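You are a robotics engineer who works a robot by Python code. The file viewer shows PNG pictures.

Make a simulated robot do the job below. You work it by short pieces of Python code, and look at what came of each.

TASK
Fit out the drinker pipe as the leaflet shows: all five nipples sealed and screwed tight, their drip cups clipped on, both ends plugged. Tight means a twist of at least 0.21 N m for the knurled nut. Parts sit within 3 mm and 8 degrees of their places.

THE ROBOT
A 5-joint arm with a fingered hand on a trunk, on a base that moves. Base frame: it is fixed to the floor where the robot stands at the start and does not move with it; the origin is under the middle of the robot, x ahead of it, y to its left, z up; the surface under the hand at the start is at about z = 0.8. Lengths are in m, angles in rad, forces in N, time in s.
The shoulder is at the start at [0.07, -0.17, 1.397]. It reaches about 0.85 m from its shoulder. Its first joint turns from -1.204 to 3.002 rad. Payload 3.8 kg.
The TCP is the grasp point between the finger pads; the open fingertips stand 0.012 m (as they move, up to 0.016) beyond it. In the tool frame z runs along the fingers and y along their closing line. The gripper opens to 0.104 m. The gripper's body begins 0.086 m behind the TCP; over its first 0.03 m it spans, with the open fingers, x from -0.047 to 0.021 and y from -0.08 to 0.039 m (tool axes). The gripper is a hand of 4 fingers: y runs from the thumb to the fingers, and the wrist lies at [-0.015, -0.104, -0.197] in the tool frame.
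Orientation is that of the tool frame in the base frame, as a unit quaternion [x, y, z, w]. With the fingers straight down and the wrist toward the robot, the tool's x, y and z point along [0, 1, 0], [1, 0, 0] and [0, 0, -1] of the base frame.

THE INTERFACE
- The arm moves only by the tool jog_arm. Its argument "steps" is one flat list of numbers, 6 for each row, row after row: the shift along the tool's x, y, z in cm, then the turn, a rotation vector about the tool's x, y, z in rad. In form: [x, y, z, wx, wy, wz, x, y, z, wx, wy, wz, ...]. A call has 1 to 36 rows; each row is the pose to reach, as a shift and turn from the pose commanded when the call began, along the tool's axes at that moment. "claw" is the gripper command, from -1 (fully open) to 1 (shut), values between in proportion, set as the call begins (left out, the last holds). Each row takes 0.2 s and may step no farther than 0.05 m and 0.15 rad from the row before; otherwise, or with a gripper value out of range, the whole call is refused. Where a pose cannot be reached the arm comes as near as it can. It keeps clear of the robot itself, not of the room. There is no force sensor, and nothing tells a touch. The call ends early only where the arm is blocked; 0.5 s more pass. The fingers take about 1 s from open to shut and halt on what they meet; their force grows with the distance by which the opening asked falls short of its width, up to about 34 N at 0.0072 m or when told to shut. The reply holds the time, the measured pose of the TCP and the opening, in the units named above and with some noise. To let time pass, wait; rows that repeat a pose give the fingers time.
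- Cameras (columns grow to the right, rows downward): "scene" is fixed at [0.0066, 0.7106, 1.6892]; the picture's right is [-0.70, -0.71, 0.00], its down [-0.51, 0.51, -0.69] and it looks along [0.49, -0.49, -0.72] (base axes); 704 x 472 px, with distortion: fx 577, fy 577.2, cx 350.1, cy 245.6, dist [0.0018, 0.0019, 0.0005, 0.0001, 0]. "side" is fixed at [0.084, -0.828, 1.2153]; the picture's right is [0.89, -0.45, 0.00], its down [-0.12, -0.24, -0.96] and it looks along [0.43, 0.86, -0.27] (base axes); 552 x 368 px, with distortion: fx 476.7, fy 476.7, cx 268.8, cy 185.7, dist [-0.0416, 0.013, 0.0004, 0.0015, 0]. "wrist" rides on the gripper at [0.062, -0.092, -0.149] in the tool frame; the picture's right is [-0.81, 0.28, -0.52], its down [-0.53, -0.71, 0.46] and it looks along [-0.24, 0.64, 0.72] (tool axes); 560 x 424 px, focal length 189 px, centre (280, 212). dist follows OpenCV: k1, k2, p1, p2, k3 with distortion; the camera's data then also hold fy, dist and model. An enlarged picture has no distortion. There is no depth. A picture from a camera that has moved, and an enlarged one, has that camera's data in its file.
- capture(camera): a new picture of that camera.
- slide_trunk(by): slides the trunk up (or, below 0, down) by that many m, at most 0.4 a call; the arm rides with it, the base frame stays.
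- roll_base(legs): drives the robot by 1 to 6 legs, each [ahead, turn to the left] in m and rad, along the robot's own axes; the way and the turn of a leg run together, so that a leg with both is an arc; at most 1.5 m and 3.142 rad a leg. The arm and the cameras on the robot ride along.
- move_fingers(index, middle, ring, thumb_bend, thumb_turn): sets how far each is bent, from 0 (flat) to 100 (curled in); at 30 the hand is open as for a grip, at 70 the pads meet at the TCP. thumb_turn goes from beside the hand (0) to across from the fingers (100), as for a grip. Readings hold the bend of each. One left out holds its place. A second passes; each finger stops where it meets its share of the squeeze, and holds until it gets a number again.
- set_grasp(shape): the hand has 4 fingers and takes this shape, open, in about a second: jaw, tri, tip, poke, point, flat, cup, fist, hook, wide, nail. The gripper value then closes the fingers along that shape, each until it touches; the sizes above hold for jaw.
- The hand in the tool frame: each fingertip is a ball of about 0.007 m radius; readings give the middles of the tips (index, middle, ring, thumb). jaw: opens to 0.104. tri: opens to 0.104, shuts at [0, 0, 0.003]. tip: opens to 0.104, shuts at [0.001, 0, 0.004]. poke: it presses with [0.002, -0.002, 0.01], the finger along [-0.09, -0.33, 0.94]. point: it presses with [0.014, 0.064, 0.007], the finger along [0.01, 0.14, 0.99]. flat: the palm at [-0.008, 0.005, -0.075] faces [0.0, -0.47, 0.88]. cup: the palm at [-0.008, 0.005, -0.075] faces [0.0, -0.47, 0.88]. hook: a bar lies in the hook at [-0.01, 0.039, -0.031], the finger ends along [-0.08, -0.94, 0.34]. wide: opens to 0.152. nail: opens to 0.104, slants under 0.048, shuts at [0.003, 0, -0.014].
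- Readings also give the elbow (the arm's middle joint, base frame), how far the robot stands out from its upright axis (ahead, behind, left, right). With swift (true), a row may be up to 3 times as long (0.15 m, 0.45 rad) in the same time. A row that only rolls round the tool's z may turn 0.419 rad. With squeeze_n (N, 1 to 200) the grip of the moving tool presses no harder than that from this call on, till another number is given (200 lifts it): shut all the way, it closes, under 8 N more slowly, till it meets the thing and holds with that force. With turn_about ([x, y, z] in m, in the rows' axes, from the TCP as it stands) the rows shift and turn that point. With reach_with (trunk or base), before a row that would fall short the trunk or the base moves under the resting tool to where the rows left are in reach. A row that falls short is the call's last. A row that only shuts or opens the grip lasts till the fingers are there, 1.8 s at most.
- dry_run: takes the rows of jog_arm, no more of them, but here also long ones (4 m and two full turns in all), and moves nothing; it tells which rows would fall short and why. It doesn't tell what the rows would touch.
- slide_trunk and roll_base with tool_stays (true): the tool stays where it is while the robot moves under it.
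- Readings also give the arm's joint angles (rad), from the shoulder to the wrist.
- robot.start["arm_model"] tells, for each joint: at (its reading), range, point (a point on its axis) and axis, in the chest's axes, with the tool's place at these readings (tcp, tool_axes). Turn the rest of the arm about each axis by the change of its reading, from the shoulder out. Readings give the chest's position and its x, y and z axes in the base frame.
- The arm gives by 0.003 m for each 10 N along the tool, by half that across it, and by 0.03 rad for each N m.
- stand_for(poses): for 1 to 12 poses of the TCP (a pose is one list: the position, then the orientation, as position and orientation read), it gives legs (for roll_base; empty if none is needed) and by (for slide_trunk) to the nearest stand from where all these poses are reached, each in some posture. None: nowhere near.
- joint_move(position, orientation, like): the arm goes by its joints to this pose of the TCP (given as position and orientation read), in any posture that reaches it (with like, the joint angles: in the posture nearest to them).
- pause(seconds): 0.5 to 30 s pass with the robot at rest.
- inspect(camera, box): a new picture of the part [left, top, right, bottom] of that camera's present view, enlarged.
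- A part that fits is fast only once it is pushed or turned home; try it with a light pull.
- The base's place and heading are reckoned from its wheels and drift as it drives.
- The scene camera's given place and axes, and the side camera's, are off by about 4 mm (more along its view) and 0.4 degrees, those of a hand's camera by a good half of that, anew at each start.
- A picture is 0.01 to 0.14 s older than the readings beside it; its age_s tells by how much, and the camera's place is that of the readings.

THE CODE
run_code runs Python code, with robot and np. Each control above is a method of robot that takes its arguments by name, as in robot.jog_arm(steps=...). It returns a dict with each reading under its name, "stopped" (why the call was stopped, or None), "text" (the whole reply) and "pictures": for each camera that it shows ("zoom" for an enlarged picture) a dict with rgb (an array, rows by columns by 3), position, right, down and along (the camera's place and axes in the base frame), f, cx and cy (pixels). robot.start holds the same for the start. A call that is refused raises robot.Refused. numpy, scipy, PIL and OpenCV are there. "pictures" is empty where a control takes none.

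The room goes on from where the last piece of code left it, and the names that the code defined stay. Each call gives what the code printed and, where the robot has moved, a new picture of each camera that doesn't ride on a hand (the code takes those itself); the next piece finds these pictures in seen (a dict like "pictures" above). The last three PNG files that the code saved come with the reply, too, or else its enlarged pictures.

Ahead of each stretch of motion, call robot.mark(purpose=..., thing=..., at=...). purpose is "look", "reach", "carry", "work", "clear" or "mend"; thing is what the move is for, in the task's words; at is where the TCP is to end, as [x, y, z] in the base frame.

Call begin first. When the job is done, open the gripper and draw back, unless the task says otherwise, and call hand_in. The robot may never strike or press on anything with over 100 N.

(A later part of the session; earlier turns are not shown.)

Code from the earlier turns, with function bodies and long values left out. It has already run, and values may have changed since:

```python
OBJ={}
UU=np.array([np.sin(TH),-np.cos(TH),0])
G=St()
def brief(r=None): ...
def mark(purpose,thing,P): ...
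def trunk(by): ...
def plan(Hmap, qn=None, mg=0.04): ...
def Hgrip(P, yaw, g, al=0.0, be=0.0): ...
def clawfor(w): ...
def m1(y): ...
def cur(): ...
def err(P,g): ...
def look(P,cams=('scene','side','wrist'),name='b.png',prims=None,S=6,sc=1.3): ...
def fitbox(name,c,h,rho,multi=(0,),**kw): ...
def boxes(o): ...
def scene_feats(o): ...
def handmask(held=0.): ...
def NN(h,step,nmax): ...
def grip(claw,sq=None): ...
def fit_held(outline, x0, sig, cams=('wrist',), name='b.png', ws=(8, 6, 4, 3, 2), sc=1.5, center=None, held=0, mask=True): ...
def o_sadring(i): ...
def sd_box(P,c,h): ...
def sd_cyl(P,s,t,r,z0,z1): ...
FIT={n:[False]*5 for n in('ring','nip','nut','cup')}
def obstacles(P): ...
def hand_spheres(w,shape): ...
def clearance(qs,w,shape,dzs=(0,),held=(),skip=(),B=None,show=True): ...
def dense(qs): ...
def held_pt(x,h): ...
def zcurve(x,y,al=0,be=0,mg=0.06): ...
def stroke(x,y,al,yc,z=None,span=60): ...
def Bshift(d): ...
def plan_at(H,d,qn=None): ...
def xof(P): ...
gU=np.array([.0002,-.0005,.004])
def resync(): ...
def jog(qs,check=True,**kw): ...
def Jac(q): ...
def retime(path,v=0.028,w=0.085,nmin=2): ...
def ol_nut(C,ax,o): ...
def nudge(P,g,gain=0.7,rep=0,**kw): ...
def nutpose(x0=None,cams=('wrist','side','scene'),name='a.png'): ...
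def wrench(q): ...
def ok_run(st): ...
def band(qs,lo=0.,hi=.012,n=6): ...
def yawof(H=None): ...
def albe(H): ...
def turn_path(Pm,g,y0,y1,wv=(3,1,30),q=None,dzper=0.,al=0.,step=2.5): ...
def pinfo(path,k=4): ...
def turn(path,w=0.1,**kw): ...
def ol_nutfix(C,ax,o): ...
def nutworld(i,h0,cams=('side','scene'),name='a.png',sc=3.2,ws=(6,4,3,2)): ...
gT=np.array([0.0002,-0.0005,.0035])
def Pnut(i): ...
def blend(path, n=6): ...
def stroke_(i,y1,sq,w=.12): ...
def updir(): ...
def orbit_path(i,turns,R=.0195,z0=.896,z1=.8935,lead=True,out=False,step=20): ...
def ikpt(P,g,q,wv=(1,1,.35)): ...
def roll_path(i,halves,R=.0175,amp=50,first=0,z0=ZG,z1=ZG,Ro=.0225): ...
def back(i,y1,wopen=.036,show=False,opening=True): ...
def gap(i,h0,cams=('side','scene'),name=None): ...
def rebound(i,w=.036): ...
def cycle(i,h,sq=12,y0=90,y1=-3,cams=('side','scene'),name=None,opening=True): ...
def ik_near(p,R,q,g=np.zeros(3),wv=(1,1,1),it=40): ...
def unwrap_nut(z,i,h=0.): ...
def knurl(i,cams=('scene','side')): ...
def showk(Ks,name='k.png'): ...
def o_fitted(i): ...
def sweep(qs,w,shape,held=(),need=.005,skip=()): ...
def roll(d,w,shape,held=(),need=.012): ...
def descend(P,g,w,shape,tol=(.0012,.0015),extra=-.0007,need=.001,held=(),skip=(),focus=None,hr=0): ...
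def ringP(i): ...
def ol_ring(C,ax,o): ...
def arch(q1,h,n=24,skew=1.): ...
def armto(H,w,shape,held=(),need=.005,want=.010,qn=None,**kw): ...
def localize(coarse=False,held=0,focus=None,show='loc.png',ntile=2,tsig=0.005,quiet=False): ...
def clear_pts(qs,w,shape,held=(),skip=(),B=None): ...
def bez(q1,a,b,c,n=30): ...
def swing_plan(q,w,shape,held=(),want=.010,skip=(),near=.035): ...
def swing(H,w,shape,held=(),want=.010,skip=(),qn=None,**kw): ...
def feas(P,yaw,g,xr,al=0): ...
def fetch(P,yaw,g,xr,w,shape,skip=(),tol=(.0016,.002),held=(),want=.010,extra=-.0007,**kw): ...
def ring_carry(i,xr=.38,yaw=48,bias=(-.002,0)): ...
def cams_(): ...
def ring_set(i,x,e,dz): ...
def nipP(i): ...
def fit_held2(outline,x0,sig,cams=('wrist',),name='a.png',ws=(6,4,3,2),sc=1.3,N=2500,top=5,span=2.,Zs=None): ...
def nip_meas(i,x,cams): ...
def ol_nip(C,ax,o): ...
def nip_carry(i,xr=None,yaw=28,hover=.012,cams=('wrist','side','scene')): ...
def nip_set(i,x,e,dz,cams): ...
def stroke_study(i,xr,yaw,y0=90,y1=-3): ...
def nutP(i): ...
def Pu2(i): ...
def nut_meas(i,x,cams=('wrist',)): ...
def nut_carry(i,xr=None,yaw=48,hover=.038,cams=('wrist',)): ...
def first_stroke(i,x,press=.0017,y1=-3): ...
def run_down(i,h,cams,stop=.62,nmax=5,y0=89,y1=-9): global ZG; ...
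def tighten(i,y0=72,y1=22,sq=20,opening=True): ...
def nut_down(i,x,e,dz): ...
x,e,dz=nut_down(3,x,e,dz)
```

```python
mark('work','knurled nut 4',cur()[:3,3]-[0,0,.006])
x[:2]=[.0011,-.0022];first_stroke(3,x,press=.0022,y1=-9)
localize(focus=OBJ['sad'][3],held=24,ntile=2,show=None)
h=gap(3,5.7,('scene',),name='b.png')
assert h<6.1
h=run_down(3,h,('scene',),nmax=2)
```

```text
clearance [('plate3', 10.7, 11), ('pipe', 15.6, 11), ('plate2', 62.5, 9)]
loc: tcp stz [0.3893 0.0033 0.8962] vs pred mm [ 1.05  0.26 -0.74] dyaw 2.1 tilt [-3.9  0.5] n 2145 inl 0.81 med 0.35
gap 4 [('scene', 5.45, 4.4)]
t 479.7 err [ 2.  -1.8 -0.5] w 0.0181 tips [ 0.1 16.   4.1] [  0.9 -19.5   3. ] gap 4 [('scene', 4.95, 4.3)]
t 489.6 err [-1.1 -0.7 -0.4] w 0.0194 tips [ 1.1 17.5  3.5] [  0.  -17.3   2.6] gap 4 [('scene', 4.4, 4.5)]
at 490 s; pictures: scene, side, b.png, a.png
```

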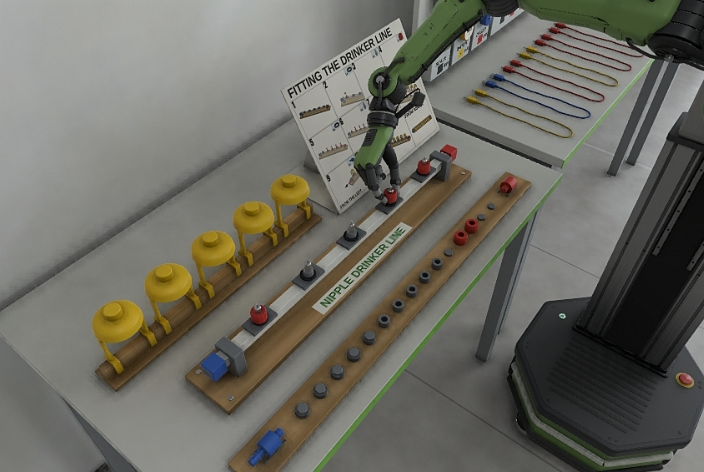

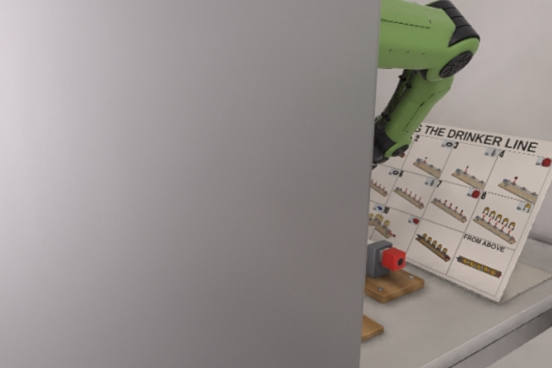

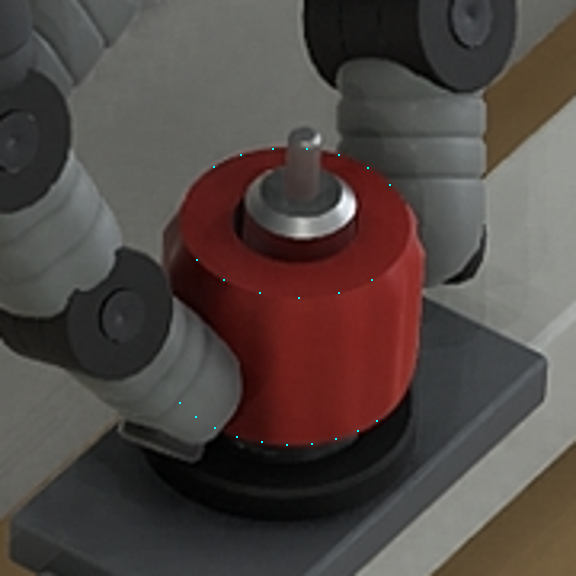

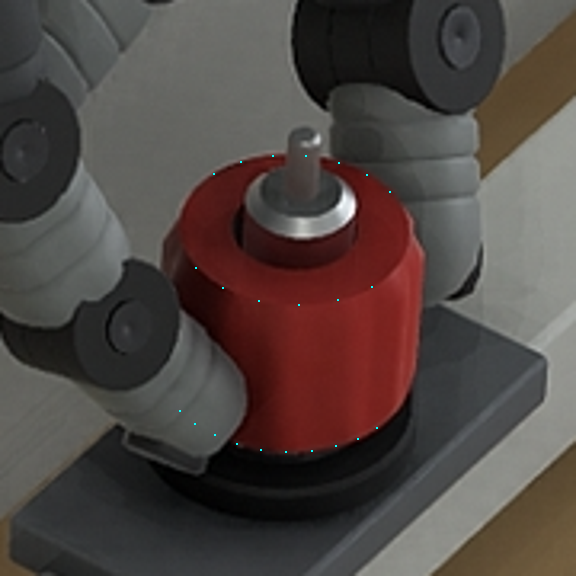

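```python
h=run_down(3,h,('scene',),nmax=5)
```

```text
t 500.0 err [0.  0.7 0.5] w 0.0237 tips [ 1.4 18.2  4.4] [ -0.4 -17.8   2.3] gap 4 [('scene', 3.9, 4.6)]
t 510.1 err [ 0.4 -0.6  0.1] w 0.0214 tips [ 0.9 16.9  3.9] [ -0.1 -19.3   3.3] gap 4 [('scene', 3.45, 4.8)]
t 520.2 err [-0.1  0.7  0. ] w 0.0193 tips [ 0.5 17.4  3.9] [ -0.5 -18.3   3. ] gap 4 [('scene', 2.95, 4.8)]
t 530.1 err [ 0.6 -0.4  0.1] w 0.0202 tips [-0.5 16.6  3.2] [  0.  -18.7   2.4] gap 4 [('scene', 2.55, 4.7)]
t 539.9 err [-0.3  0.2 -0.6] w 0.0241 tips [ 0.  18.2  2.8] [  0.3 -18.3   2.8] gap 4 [('scene', 2.0, 4.8)]
at 540 s; pictures: scene, side, a.png
```

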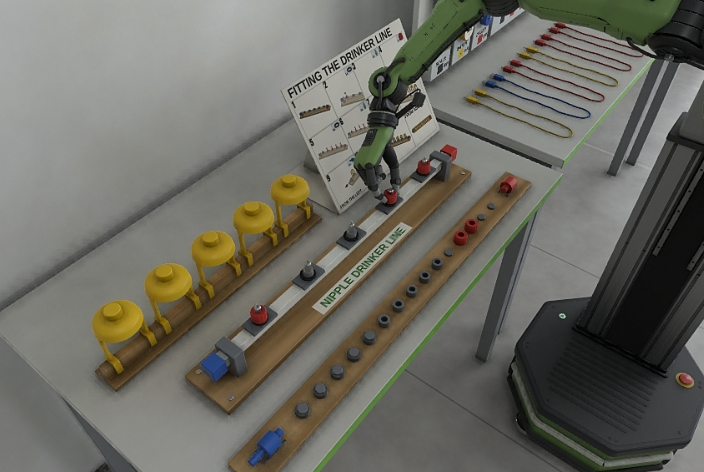

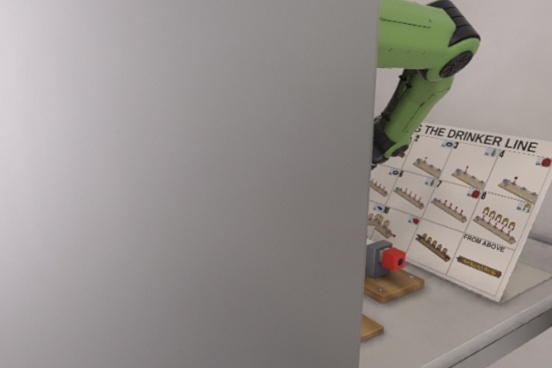

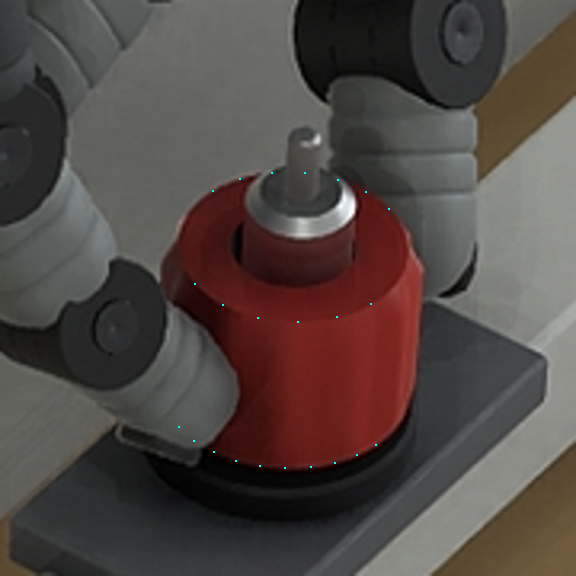

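```python
h=run_down(3,h,('scene',),nmax=4,stop=.3)
```

```text
t 549.4 err [0.2 0.4 0.4] w 0.0221 tips [ 0.1 17.6  4. ] [  0.5 -18.2   3. ] gap 4 [('scene', 1.45, 4.8)]
t 559.1 err [-0.2  0.4  0.3] w 0.0232 tips [ 0.5 17.5  3.9] [  0.9 -17.6   2.3] gap 4 [('scene', 1.0, 4.7)]
t 569.3 err [ 0.5 -0.6 -0.7] w 0.0185 tips [ 0.4 16.   3.9] [  0.2 -19.8   2.2] gap 4 [('scene', 0.45, 4.7)]
t 579.2 err [0.4 0.6 0.9] w 0.0244 tips [-0.3 17.6  3.2] [  0.1 -17.9   2.7] gap 4 [('scene', -0.0, 4.6)]
at 579 s; pictures: scene, side, a.png
```

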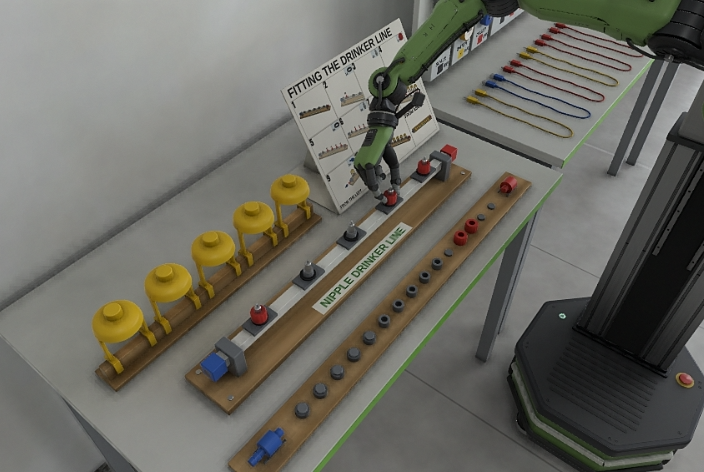

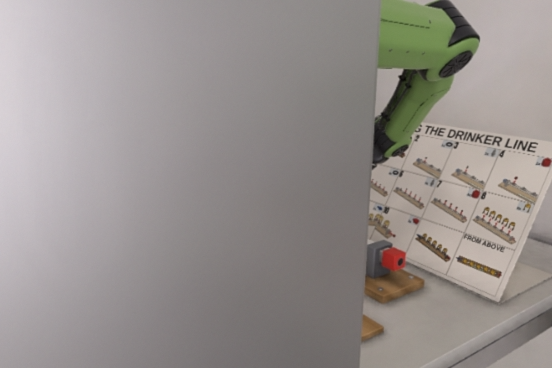

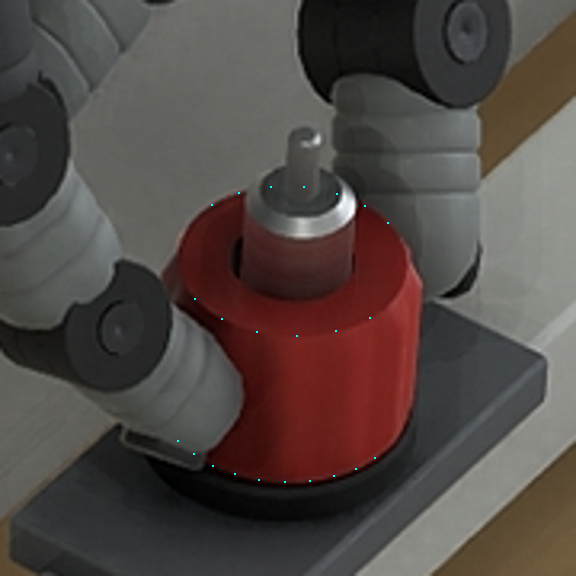

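```python
ZG=.893;rv=tighten(3,89,5)
h=gap(3,0,('scene','wrist'),name='a.png')
```

```text
err [-0.5 -0.2  0.2] w 0.0201 tips [ 0.8 17.5  4.8] [ -0.5 -17.    2.1]
grip t 590.0 w 0.0357 bend [55.0, 93.0, 95.0, 57.0, 100.0] tips [[-0.0002, 0.0249, 0.0042], [-0.0084, -0.0044, -0.048], [-0.0251, -0.0072, -0.0558], [0.0005, -0.026, 0.0025]]
rebound mrad about s,t,z [ 1.   1.8 -1.4] shift mm [-0.46  2.06  0.16] dq [ 0.002  0.    -0.003  0.     0.   ]
gap 4 [('scene', -0.25, 3.9), ('wrist', -0.75, 3.5)]
at 590 s; pictures: scene, side, a.png
```

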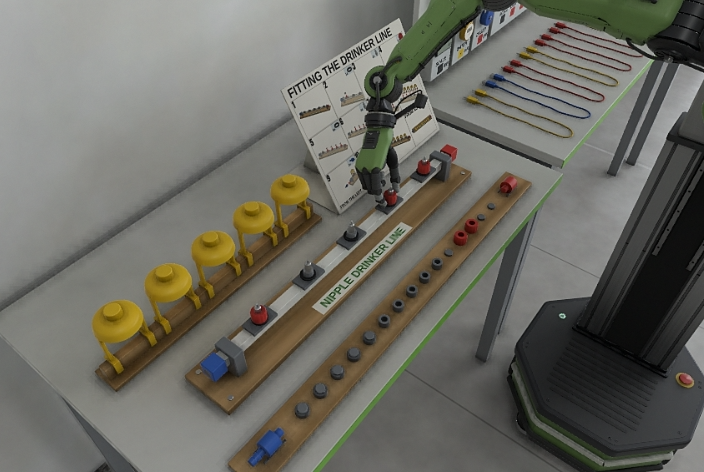

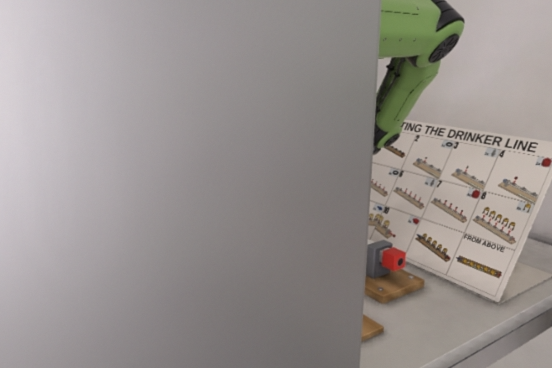

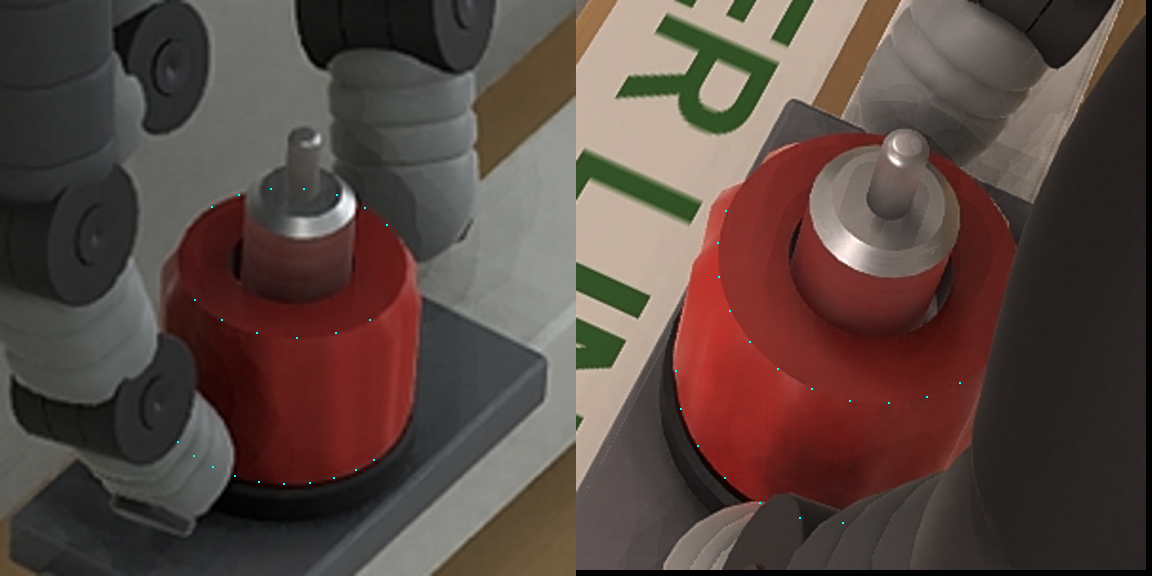

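```python
K0=knurl(3,('scene',))
rv=tighten(3,62,20,opening=False)
h=gap(3,0,('scene','wrist'),name='a.png');K1=knurl(3,('scene',));showk([K0,K1])
```

```text
err [ 0.5 -1.   0.6] w 0.0191 tips [ 2.2 15.7  3.7] [ -6.5 -17.1   1.6]
grip t 596.8 w 0.0351 bend [55.0, 93.0, 95.0, 56.0, 100.0] tips [[-0.0005, 0.0245, 0.0038], [-0.0099, -0.0038, -0.0483], [-0.0253, -0.0065, -0.0554], [-0.001, -0.026, 0.0037]]
rebound mrad about s,t,z [-0.6  1.5 -8.5] shift mm [-0.62  0.79 -0.23] dq [ 0.001 -0.004  0.    -0.007  0.005]
gap 4 [('scene', -0.3, 2.9), ('wrist', -0.65, 3.8)]
at 597 s; pictures: scene, side, a.png, k.png
```

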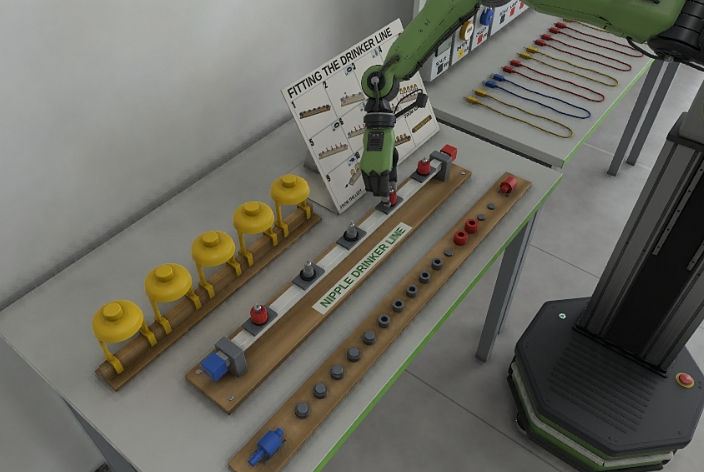

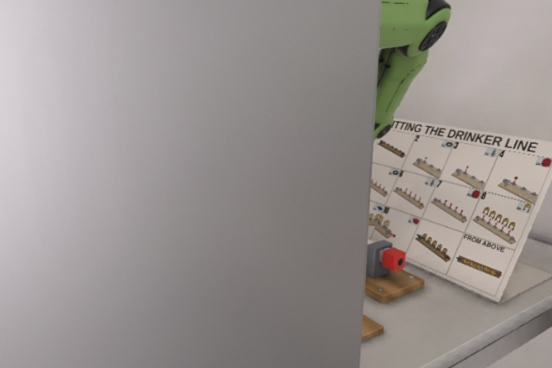

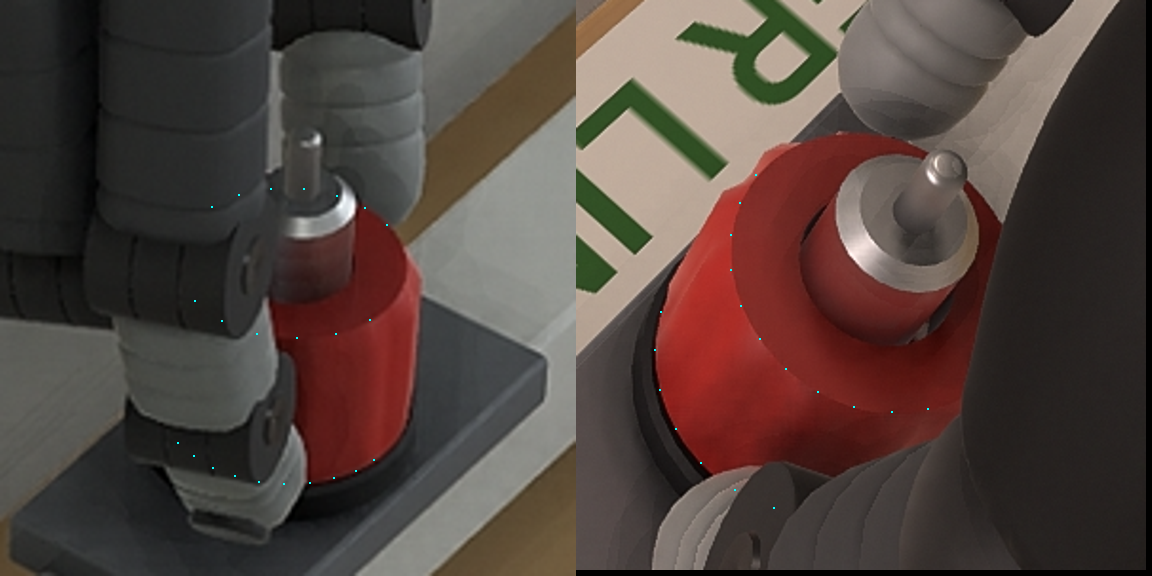

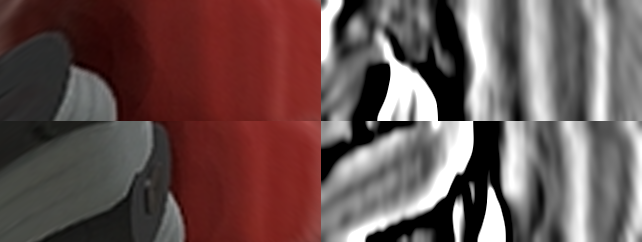

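```python
rv=tighten(3,64,20,sq=24,opening=False)
h=gap(3,0,('scene','wrist'),name='a.png');K2=knurl(3,('scene',));showk([K0,K1,K2])
```

```text
err [ 0.6 -0.2  0.9] w 0.0186 tips [ 2.1 15.6  4.1] [ -8.1 -16.8   0.9]
grip t 603.4 w 0.0371 bend [56.0, 93.0, 95.0, 56.0, 100.0] tips [[0.0003, 0.0256, 0.0043], [-0.0077, -0.0042, -0.0487], [-0.0247, -0.0064, -0.0559], [0.0002, -0.0265, 0.0036]]
rebound mrad about s,t,z [  0.3   1.  -12.2] shift mm [-0.13  2.75 -0.5 ] dq [ 0.002 -0.001 -0.003 -0.007  0.007]
gap 4 [('scene', -0.35, 3.2), ('wrist', -0.75, 4.0)]
at 603 s; pictures: scene, side, a.png, k.png
```

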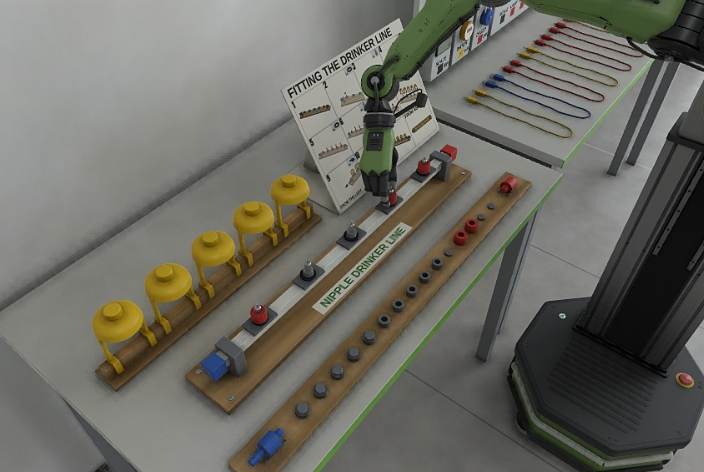

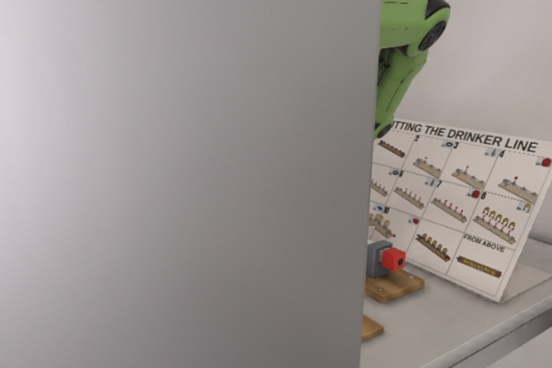

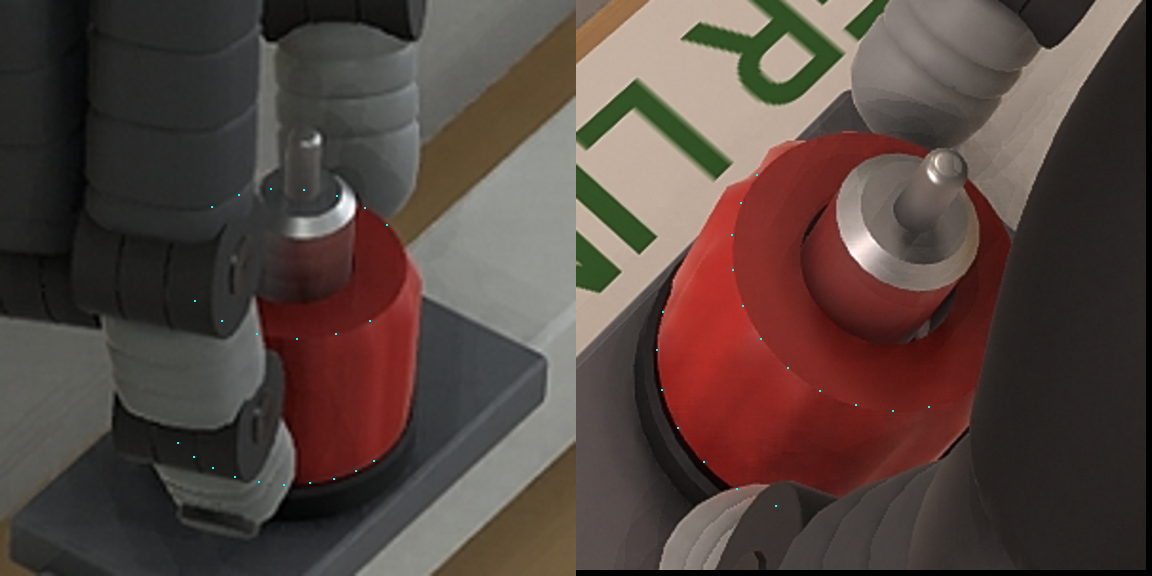

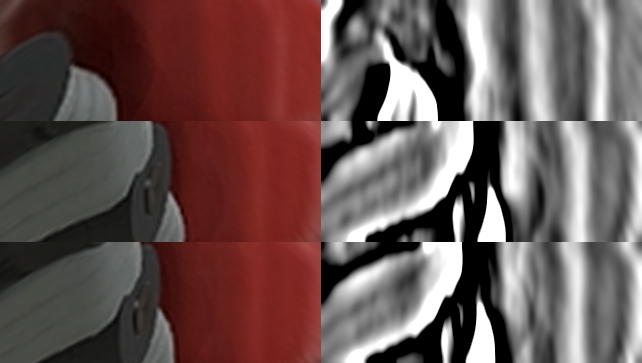

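```python
FIT['nut'][3]=True
P=nutP(2);q,dz=plan(Hgrip(P,42,gU));print(xof(P),dz)
mark('clear','knurled nut 4',cur()[:3,3]+[0,0,dz+.03])
assert clearance([G.q],.036,'tip',dzs=np.linspace(0,dz+.03,15))>.002
trunk(dz+.03)
mark('reach','knurled nut 3',P+[0,0,.004])
e,dz=fetch(P+.0012*UU,42,gU,xof(P),.038,'tip',skip=('nutT2',),tol=(.0011,.002),extra=-.0005,claw=clawfor(.039));brief()
look(P,('scene','wrist'),name='b.png');gap(3,0,('scene',),name='a.png')
```

```text
0.31562442741341107 0.037558042083075574
clearance [('sad3', 3.4, 0), ('plate3', 9.2, 0), ('pipe', 14.0, 0)]
drive 0 dz -0.0293
swing (0, 0, 1) rows 9 slack 6.2 clear 16.2 nutT2 start 38.8 max tilt 11.9
loc: tcp stz [ 0.4897 -0.1494  0.8527] vs pred mm [-0.86  0.53 -1.05] dyaw 2.8 tilt [-2.9 -1.1] n 412 inl 0.92 med 0.32
target - grip: tool x,y mm [ 0.98 -0.29] dz mm -28.2
clearance [('tray0', 3.6, 0), ('nutT1', 8.5, 0), ('table', 13.6, 0)]
loc: tcp stz [ 0.4895 -0.1498  0.8254] vs pred mm [-0.18 -0.39  1.4 ] dyaw -0.4 tilt [-0.3  0.5] n 235 inl 0.86 med 0.29
target - grip: tool x,y mm [ 0.8 -0.7] dz mm -0.9
t 608.2 dq [-0.006 -0.    -0.006  0.006 -0.013] dpose(tool) mm [-0.6 -2.8  1.7] mrad [  2.9  -4.2 -12.3] chest [0.1376, -0.4641, 1.2813] cz 1.2806 w 0.0385 bend [55.0, 93.0, 95.0, 55.0, 100.0]
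gap 4 [('scene', -0.25, 4.1)]
at 608 s; pictures: scene, side, b.png, a.png
```

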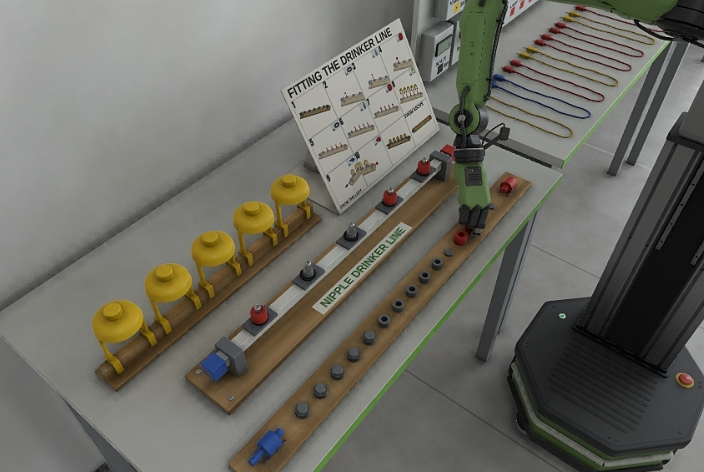

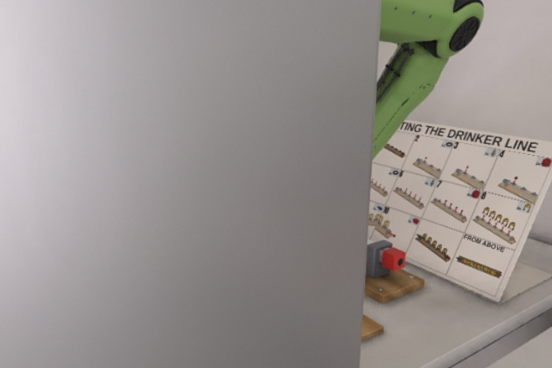

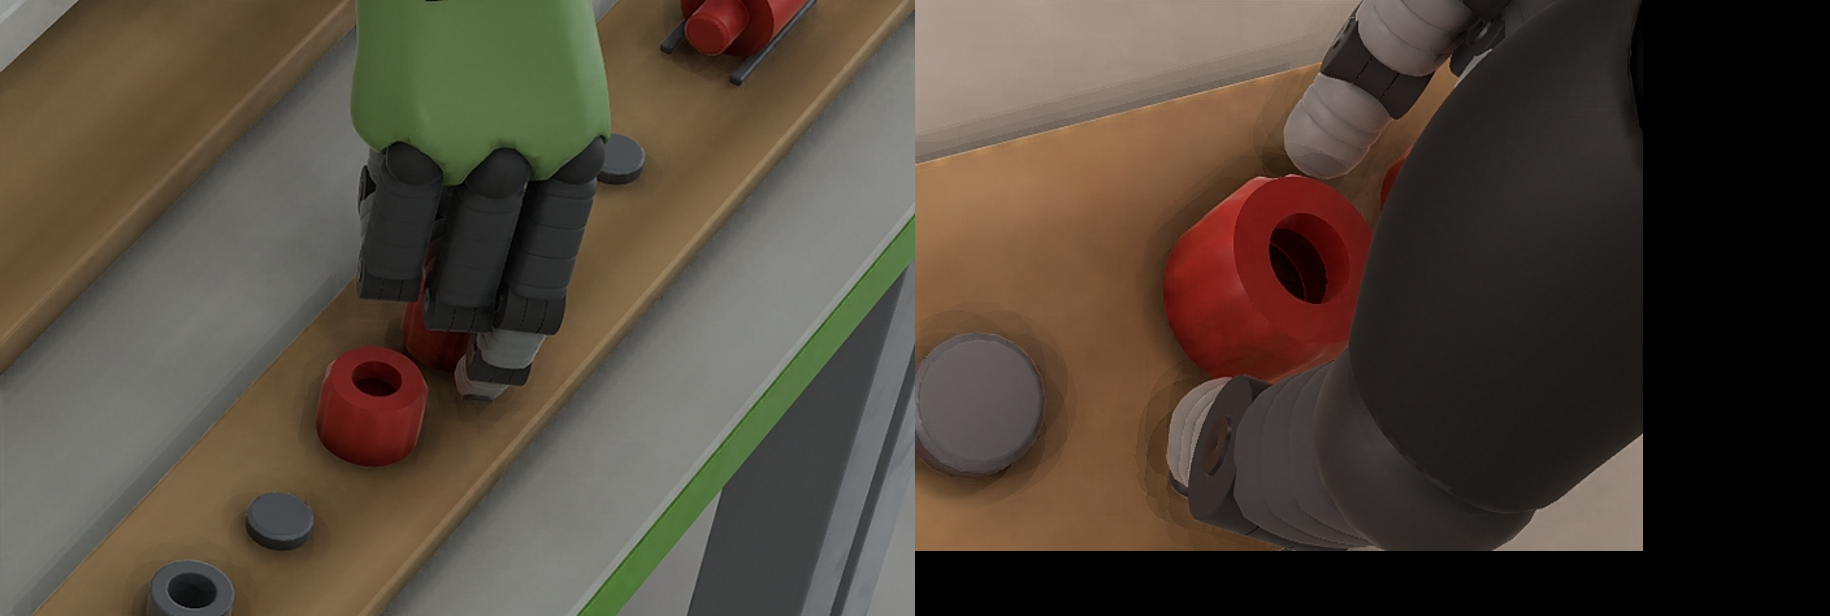

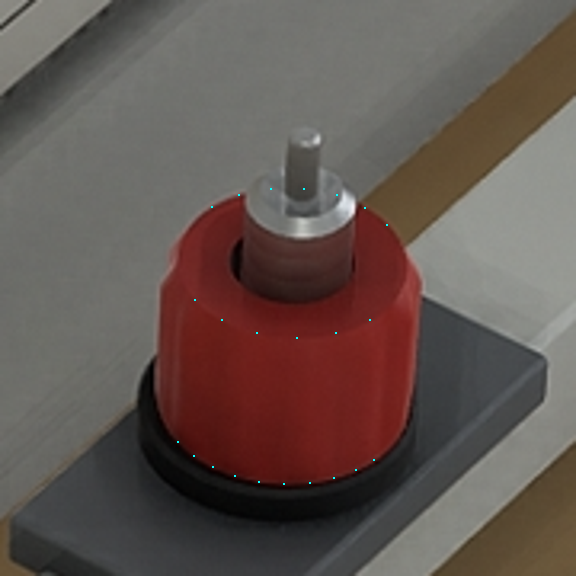

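```python
x,e,dz=nut_carry(2,xr=.36)
```

```text
grip t 610.1 w 0.0249 bend [61.0, 99.0, 100.0, 60.0, 100.0] tips [[0.0004, 0.0183, 0.0037], [-0.0079, -0.0033, -0.0558], [-0.0251, -0.0053, -0.0642], [-0.0002, -0.0202, 0.0021]]
drive 0.18135727163510496 dz 0.020119423469715528
base s,t,h [ 0.6306 -0.5254 91.1794] [0.1062, -0.2831, 1.719]
loc: tcp stz [ 0.3088 -0.1515  0.886 ] vs pred mm [ 0.76  2.66 -1.44] dyaw -0.3 tilt [0.4 3.6] n 573 inl 0.73 med 0.45
held: mm [ 0.29 -1.32  1.64] lean deg [ 0.7 -0. ] n 51/54 inl 0.92 sd [0.08 0.14 0.22 3.35 2.63]
swing (0.015, 0.02, 1) rows 9 slack 0.8 clear 5.7 sad2 start 39.0 max tilt 2.3
t 615.6 dq [-0.008  0.005 -0.002  0.002 -0.006] dpose(tool) mm [-0.  -1.8  1.3] mrad [ 6.4  3.1 -8.3] chest [0.1094, -0.2851, 1.3421] cz 1.3426 w 0.0249 bend [61.0, 100.0, 100.0, 60.0, 100.0]
loc: tcp stz [ 0.2599 -0.0021  0.9468] vs pred mm [ 1.01 -1.24  1.76] dyaw -0.4 tilt [-4.3  6.5] n 940 inl 0.85 med 0.34
held: mm [ 0.43 -1.58  1.25] lean deg [0.6 0. ] n 53/54 inl 0.91 sd [0.07 0.13 0.21 3.44 2.53]
target - grip: tool x,y mm [-1.73  0.09] dz mm -35.5
nut origin above the stub-top level by 43.5 mm
at 616 s; pictures: scene, side, b.png, a.png
```

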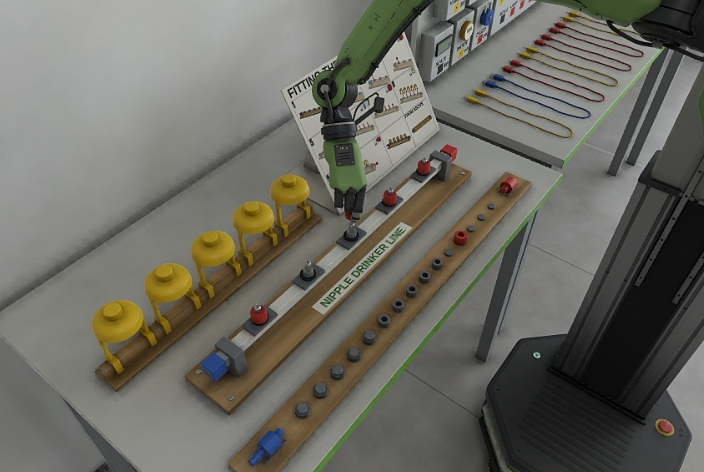

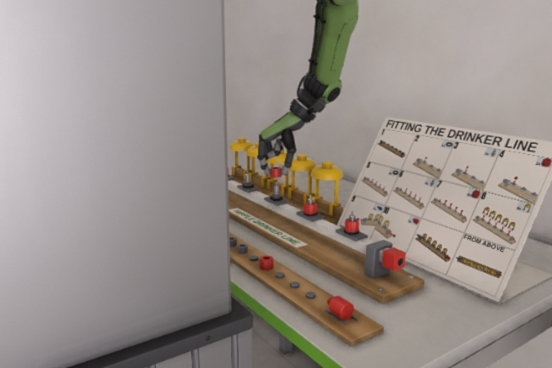

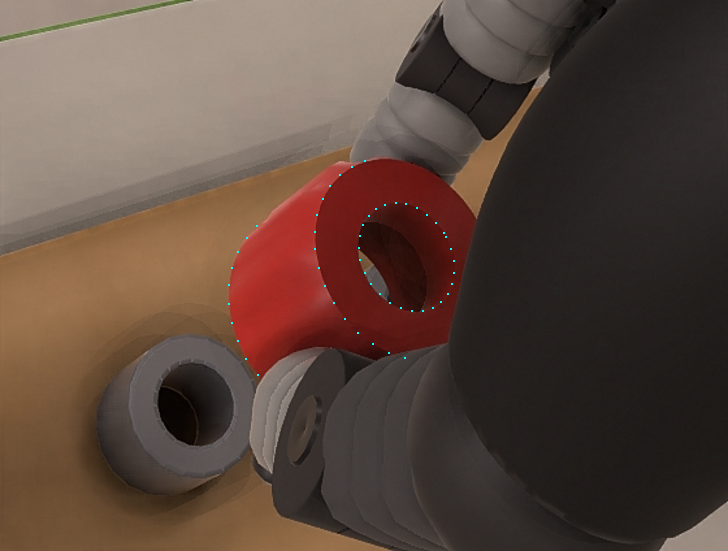

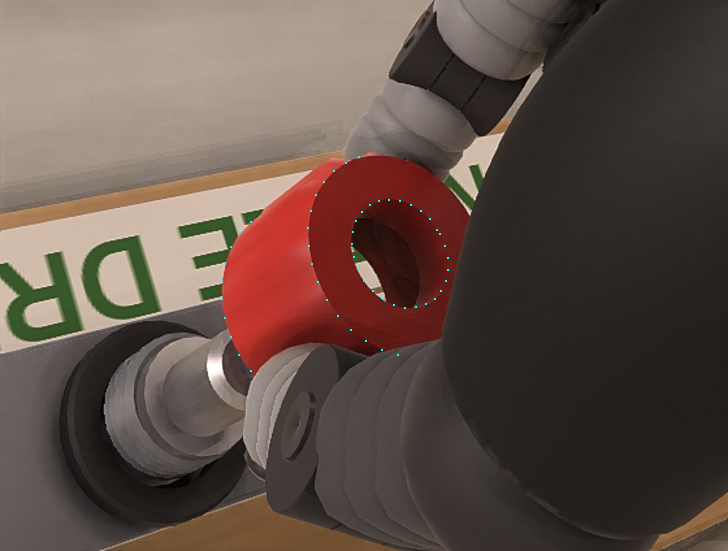

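```python
x=fit_held2(ol_nut,x,[.001,.001,.001,.02,.02],('wrist','side'),name=None,top=3);err(Pu2(2),held_pt(x,.004))
nudge(Pu2(2),held_pt(x,.004),gain=.75);x,e,dz=nut_meas(2,x,('wrist','side'))
x,e,dz=nut_down(2,x,e,dz)
```

```text
held: mm [ 0.1  -0.87  2.4 ] lean deg [0.7 0.3] n 90/92 inl 0.86 sd [0.03 0.04 0.05 2.94 2.32]
target - grip: tool x,y mm [-1.41 -0.67] dz mm -38.4
nudge dq [ 0.0006  0.0011 -0.0046  0.0048  0.0012] z moves mm 1.0
loc: tcp stz [ 0.2598 -0.0006  0.9475] vs pred mm [ 0.38  0.37 -0.3 ] dyaw 0.7 tilt [-5.9  7. ] n 952 inl 0.85 med 0.35
held: mm [ 0.1  -0.89  2.38] lean deg [0.8 0.3] n 90/92 inl 0.86 sd [0.03 0.04 0.05 3.05 2.36]
target - grip: tool x,y mm [-0.4   0.48] dz mm -35.1
nut origin above the stub-top level by 43.1 mm
t 617.3 dq [-0.009  0.004 -0.004  0.004 -0.007] dpose(tool) mm [-0.5 -3.2  2.2] mrad [ 6.1  3.2 -8.2] chest [0.1088, -0.2846, 1.2951] cz 1.2948 w 0.0252 bend [61.0, 100.0, 100.0, 60.0, 100.0]
loc: tcp stz [ 0.2595 -0.0006  0.9006] vs pred mm [-0.34  0.01  0.97] dyaw -0.5 tilt [-6.3  5.5] n 780 inl 0.85 med 0.30
held: mm [ 0.27 -1.25  2.12] lean deg [-0.5  0.2] n 48/54 inl 0.88 sd [0.09 0.17 0.29 3.62 2.58]
target - grip: tool x,y mm [-0.29  0.43] dz mm 11.5
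nut origin above the stub-top level by -3.5 mm
at 617 s; pictures: scene, side, a.png
```

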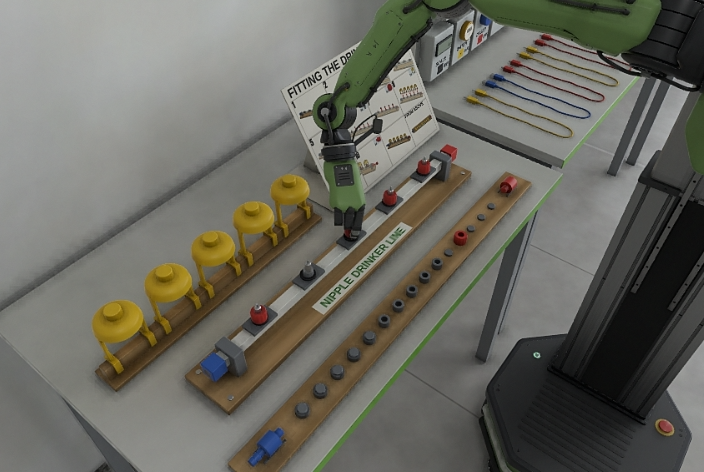

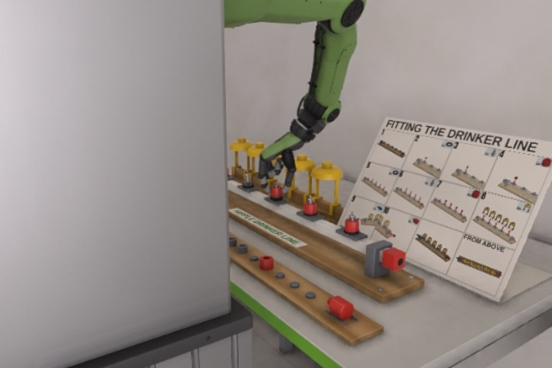

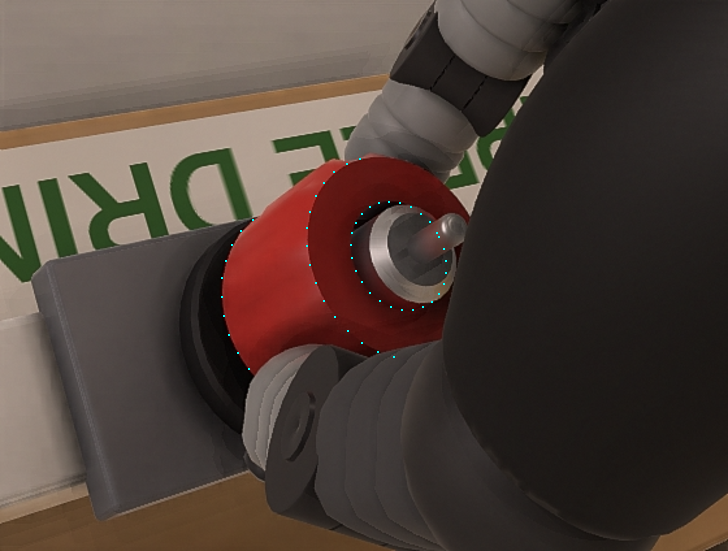

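```python
def cupclear(i):
    Pm=OBJ['sad'][i]*[1,1,0]+[0,0,.893];pth=turn_path(Pm,gT,yawof(),90,wv=(10,1,30))[::-1]+turn_path(Pm,gT,yawof(),-9,wv=(10,1,30))
    cl,nm=clear_pts(pth,.036,'tip',skip=[k for k in obstacles(np.zeros((1,3))) if not(k.startswith('cup') or k=='leaflet')]);print('cups',cl.min(),nm[cl.argmin()],cl.argmin());return cl.min()
assert cupclear(2)>.012
mark('work','knurled nut 3',cur()[:3,3]-[0,0,.006])
first_stroke(2,x,press=.002,y1=-9)
localize(focus=OBJ['sad'][2],held=24,ntile=2,show=None)
h=gap(2,5.7,('side','scene'),name='b.png')
assert h<6.1
h=run_down(2,h,('side','scene'),nmax=3)
```

```text
cups 0.035484555133525074 cupT4 39
clearance [('plate2', 11.3, 11), ('pipe', 16.1, 11), ('cupT4', 39.4, 11)]
loc: tcp stz [0.2605 0.0029 0.8976] vs pred mm [0.88 0.69 0.1 ] dyaw 4.2 tilt [-2.   2.6] n 1556 inl 0.83 med 0.34
gap 3 [('side', 5.5, 3.4), ('scene', 5.35, 4.8)]
t 630.4 err [ 0.3 -1.7  0.4] w 0.0213 tips [ 0.6 16.7  4.1] [  1.  -19.8   2. ] gap 3 [('side', 5.05, 3.3), ('scene', 4.85, 4.6)]
t 640.6 err [ 0.6 -0.2 -0.5] w 0.0245 tips [ 0.2 16.7  3.4] [  0.8 -19.    1.7] gap 3 [('side', 4.5, 3.2), ('scene', 4.35, 4.9)]
t 650.6 err [-0.4  0.2  0.2] w 0.0208 tips [-0.1 18.9  4.2] [  1.  -18.4   3.5] gap 3 [('side', 4.05, 3.3), ('scene', 3.9, 4.9)]
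at 651 s; pictures: scene, side, b.png, a.png
```

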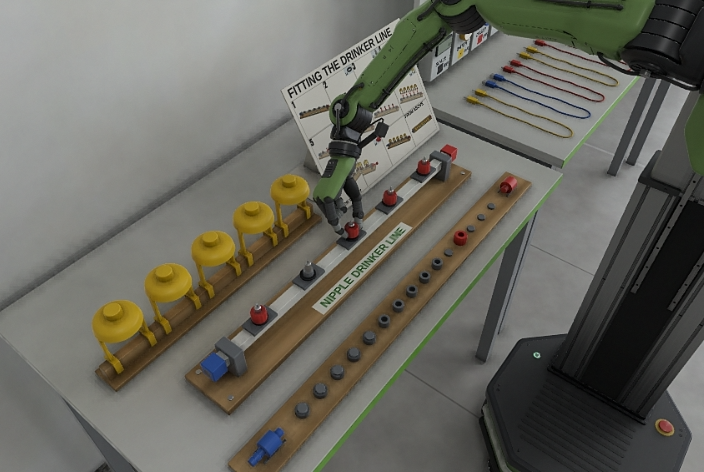

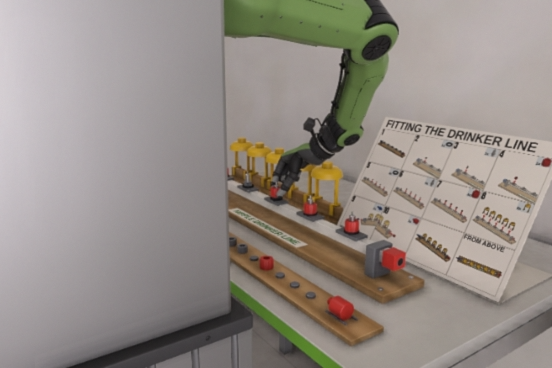

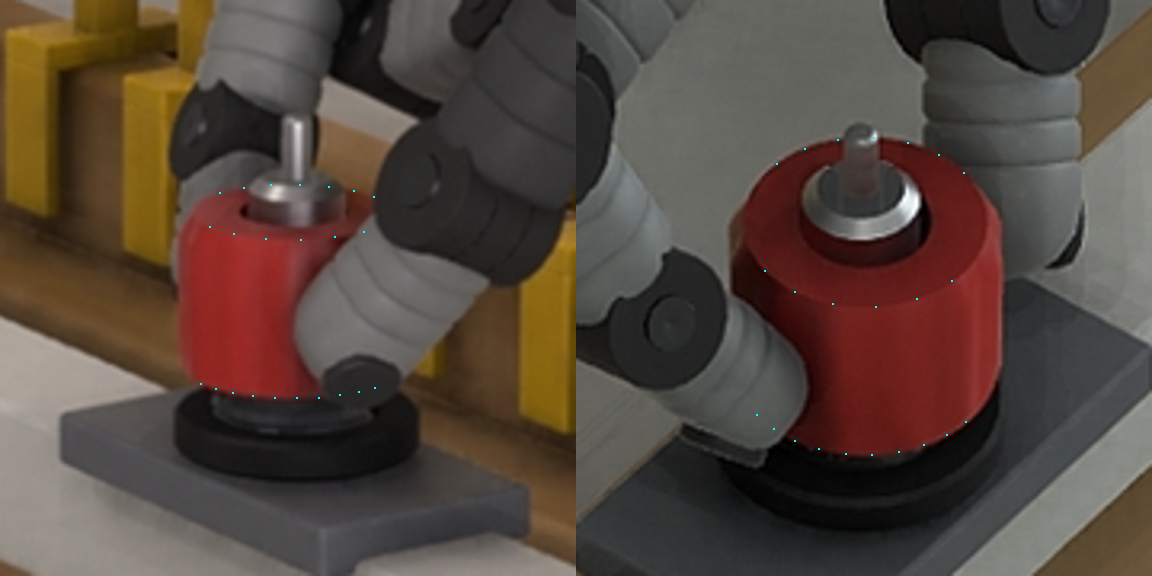

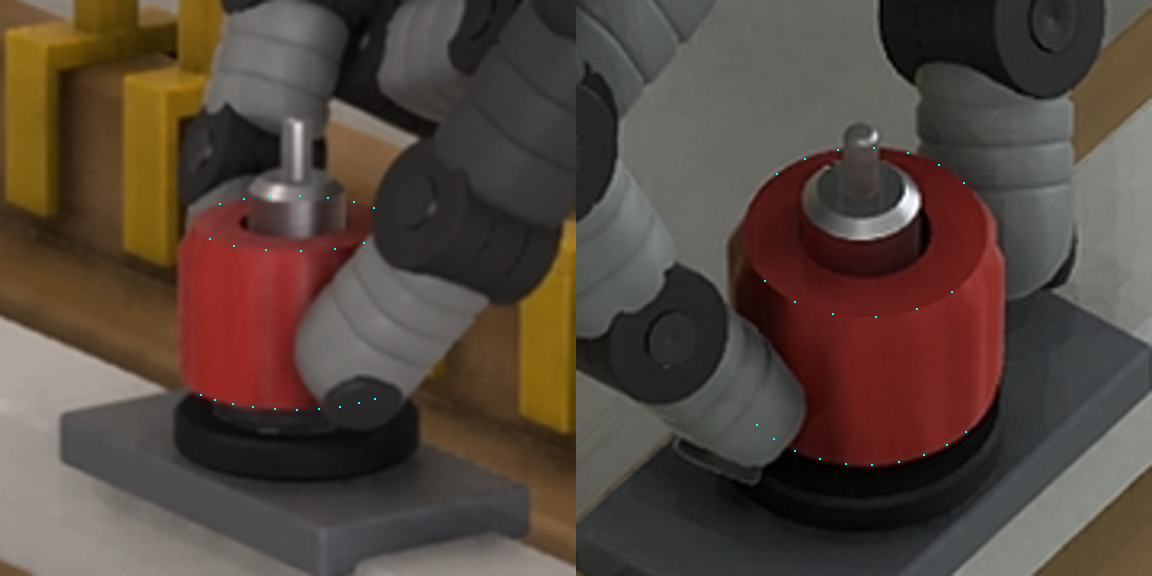

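```python
h=run_down(2,h,('scene',),nmax=4)
```

```text
t 660.6 err [-0.  -0.   0.3] w 0.021 tips [ 1.5 17.   3.9] [  2.  -18.6   3.3] gap 3 [('scene', 3.45, 4.9)]
t 670.7 err [-0.3  0.1 -0.6] w 0.0222 tips [ 0.8 16.4  3.9] [  0.6 -18.2   2.6] gap 3 [('scene', 2.9, 4.9)]
t 680.7 err [-0.3 -0.3  0.6] w 0.0211 tips [ 0.5 17.1  3.9] [  2.  -18.4   2.8] gap 3 [('scene', 2.4, 4.9)]
t 690.3 err [-0.1  0.4 -0.6] w 0.0214 tips [-0.5 16.8  3.7] [ -0.5 -18.4   1.5] gap 3 [('scene', 1.85, 4.9)]
at 690 s; pictures: scene, side, a.png
```

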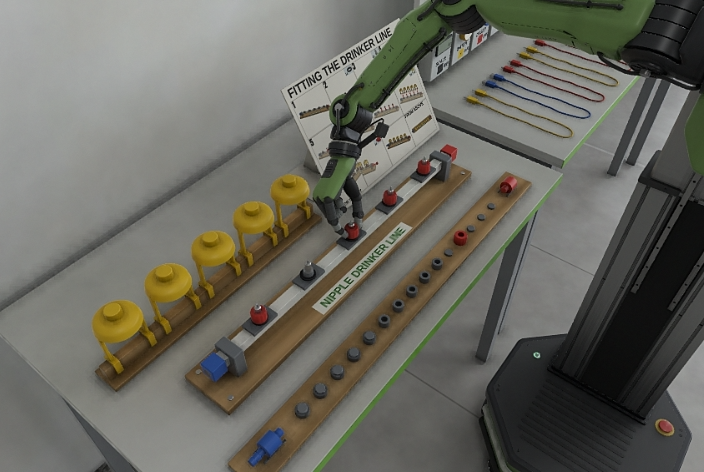

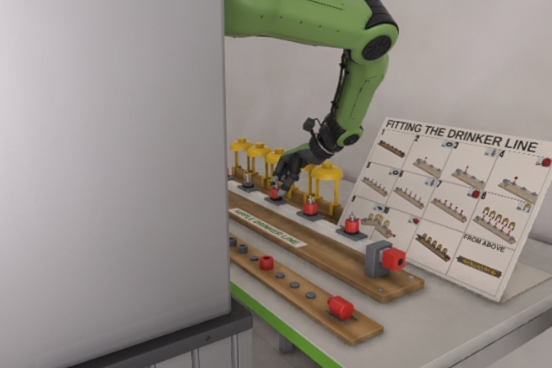

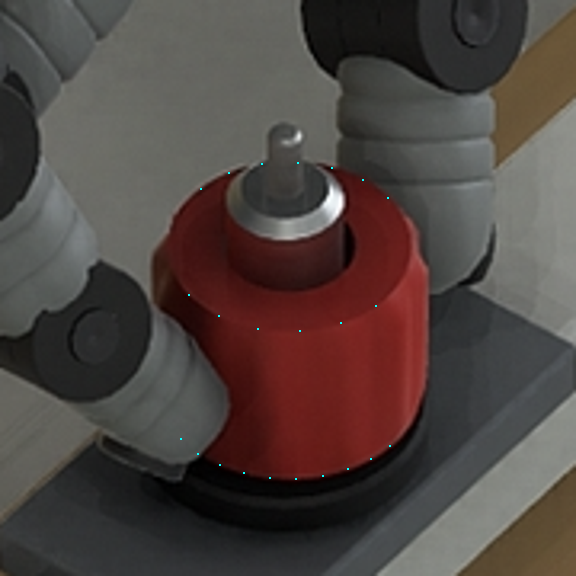

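```python
h=run_down(2,h,('scene',),nmax=3,stop=.3)
ZG=.893;h=cycle(2,h,sq=18,y0=89,y1=-9,cams=('side','scene'),name='a.png');K0=knurl(2)
```

```text
t 700.4 err [1.  0.2 0.1] w 0.0222 tips [ 1.  16.4  4. ] [  0.2 -19.    3.6] gap 3 [('scene', 1.35, 4.9)]
t 710.0 err [-0.6 -0.3  0.5] w 0.0209 tips [ 0.9 17.1  3.9] [  0.3 -18.4   2.8] gap 3 [('scene', 0.9, 4.7)]
t 720.0 err [-0.1  0.1 -0.2] w 0.0213 tips [ 1.8 16.5  4.3] [  1.1 -19.    2.7] gap 3 [('scene', 0.4, 4.6)]
t 729.5 err [ 0. -0.  0.] w 0.019 tips [ 4.  16.3  5. ] [  3.8 -17.    2.8] gap 3 [('side', 0.1, 3.8), ('scene', -0.05, 4.3)]
at 729 s; pictures: scene, side, a.png
```

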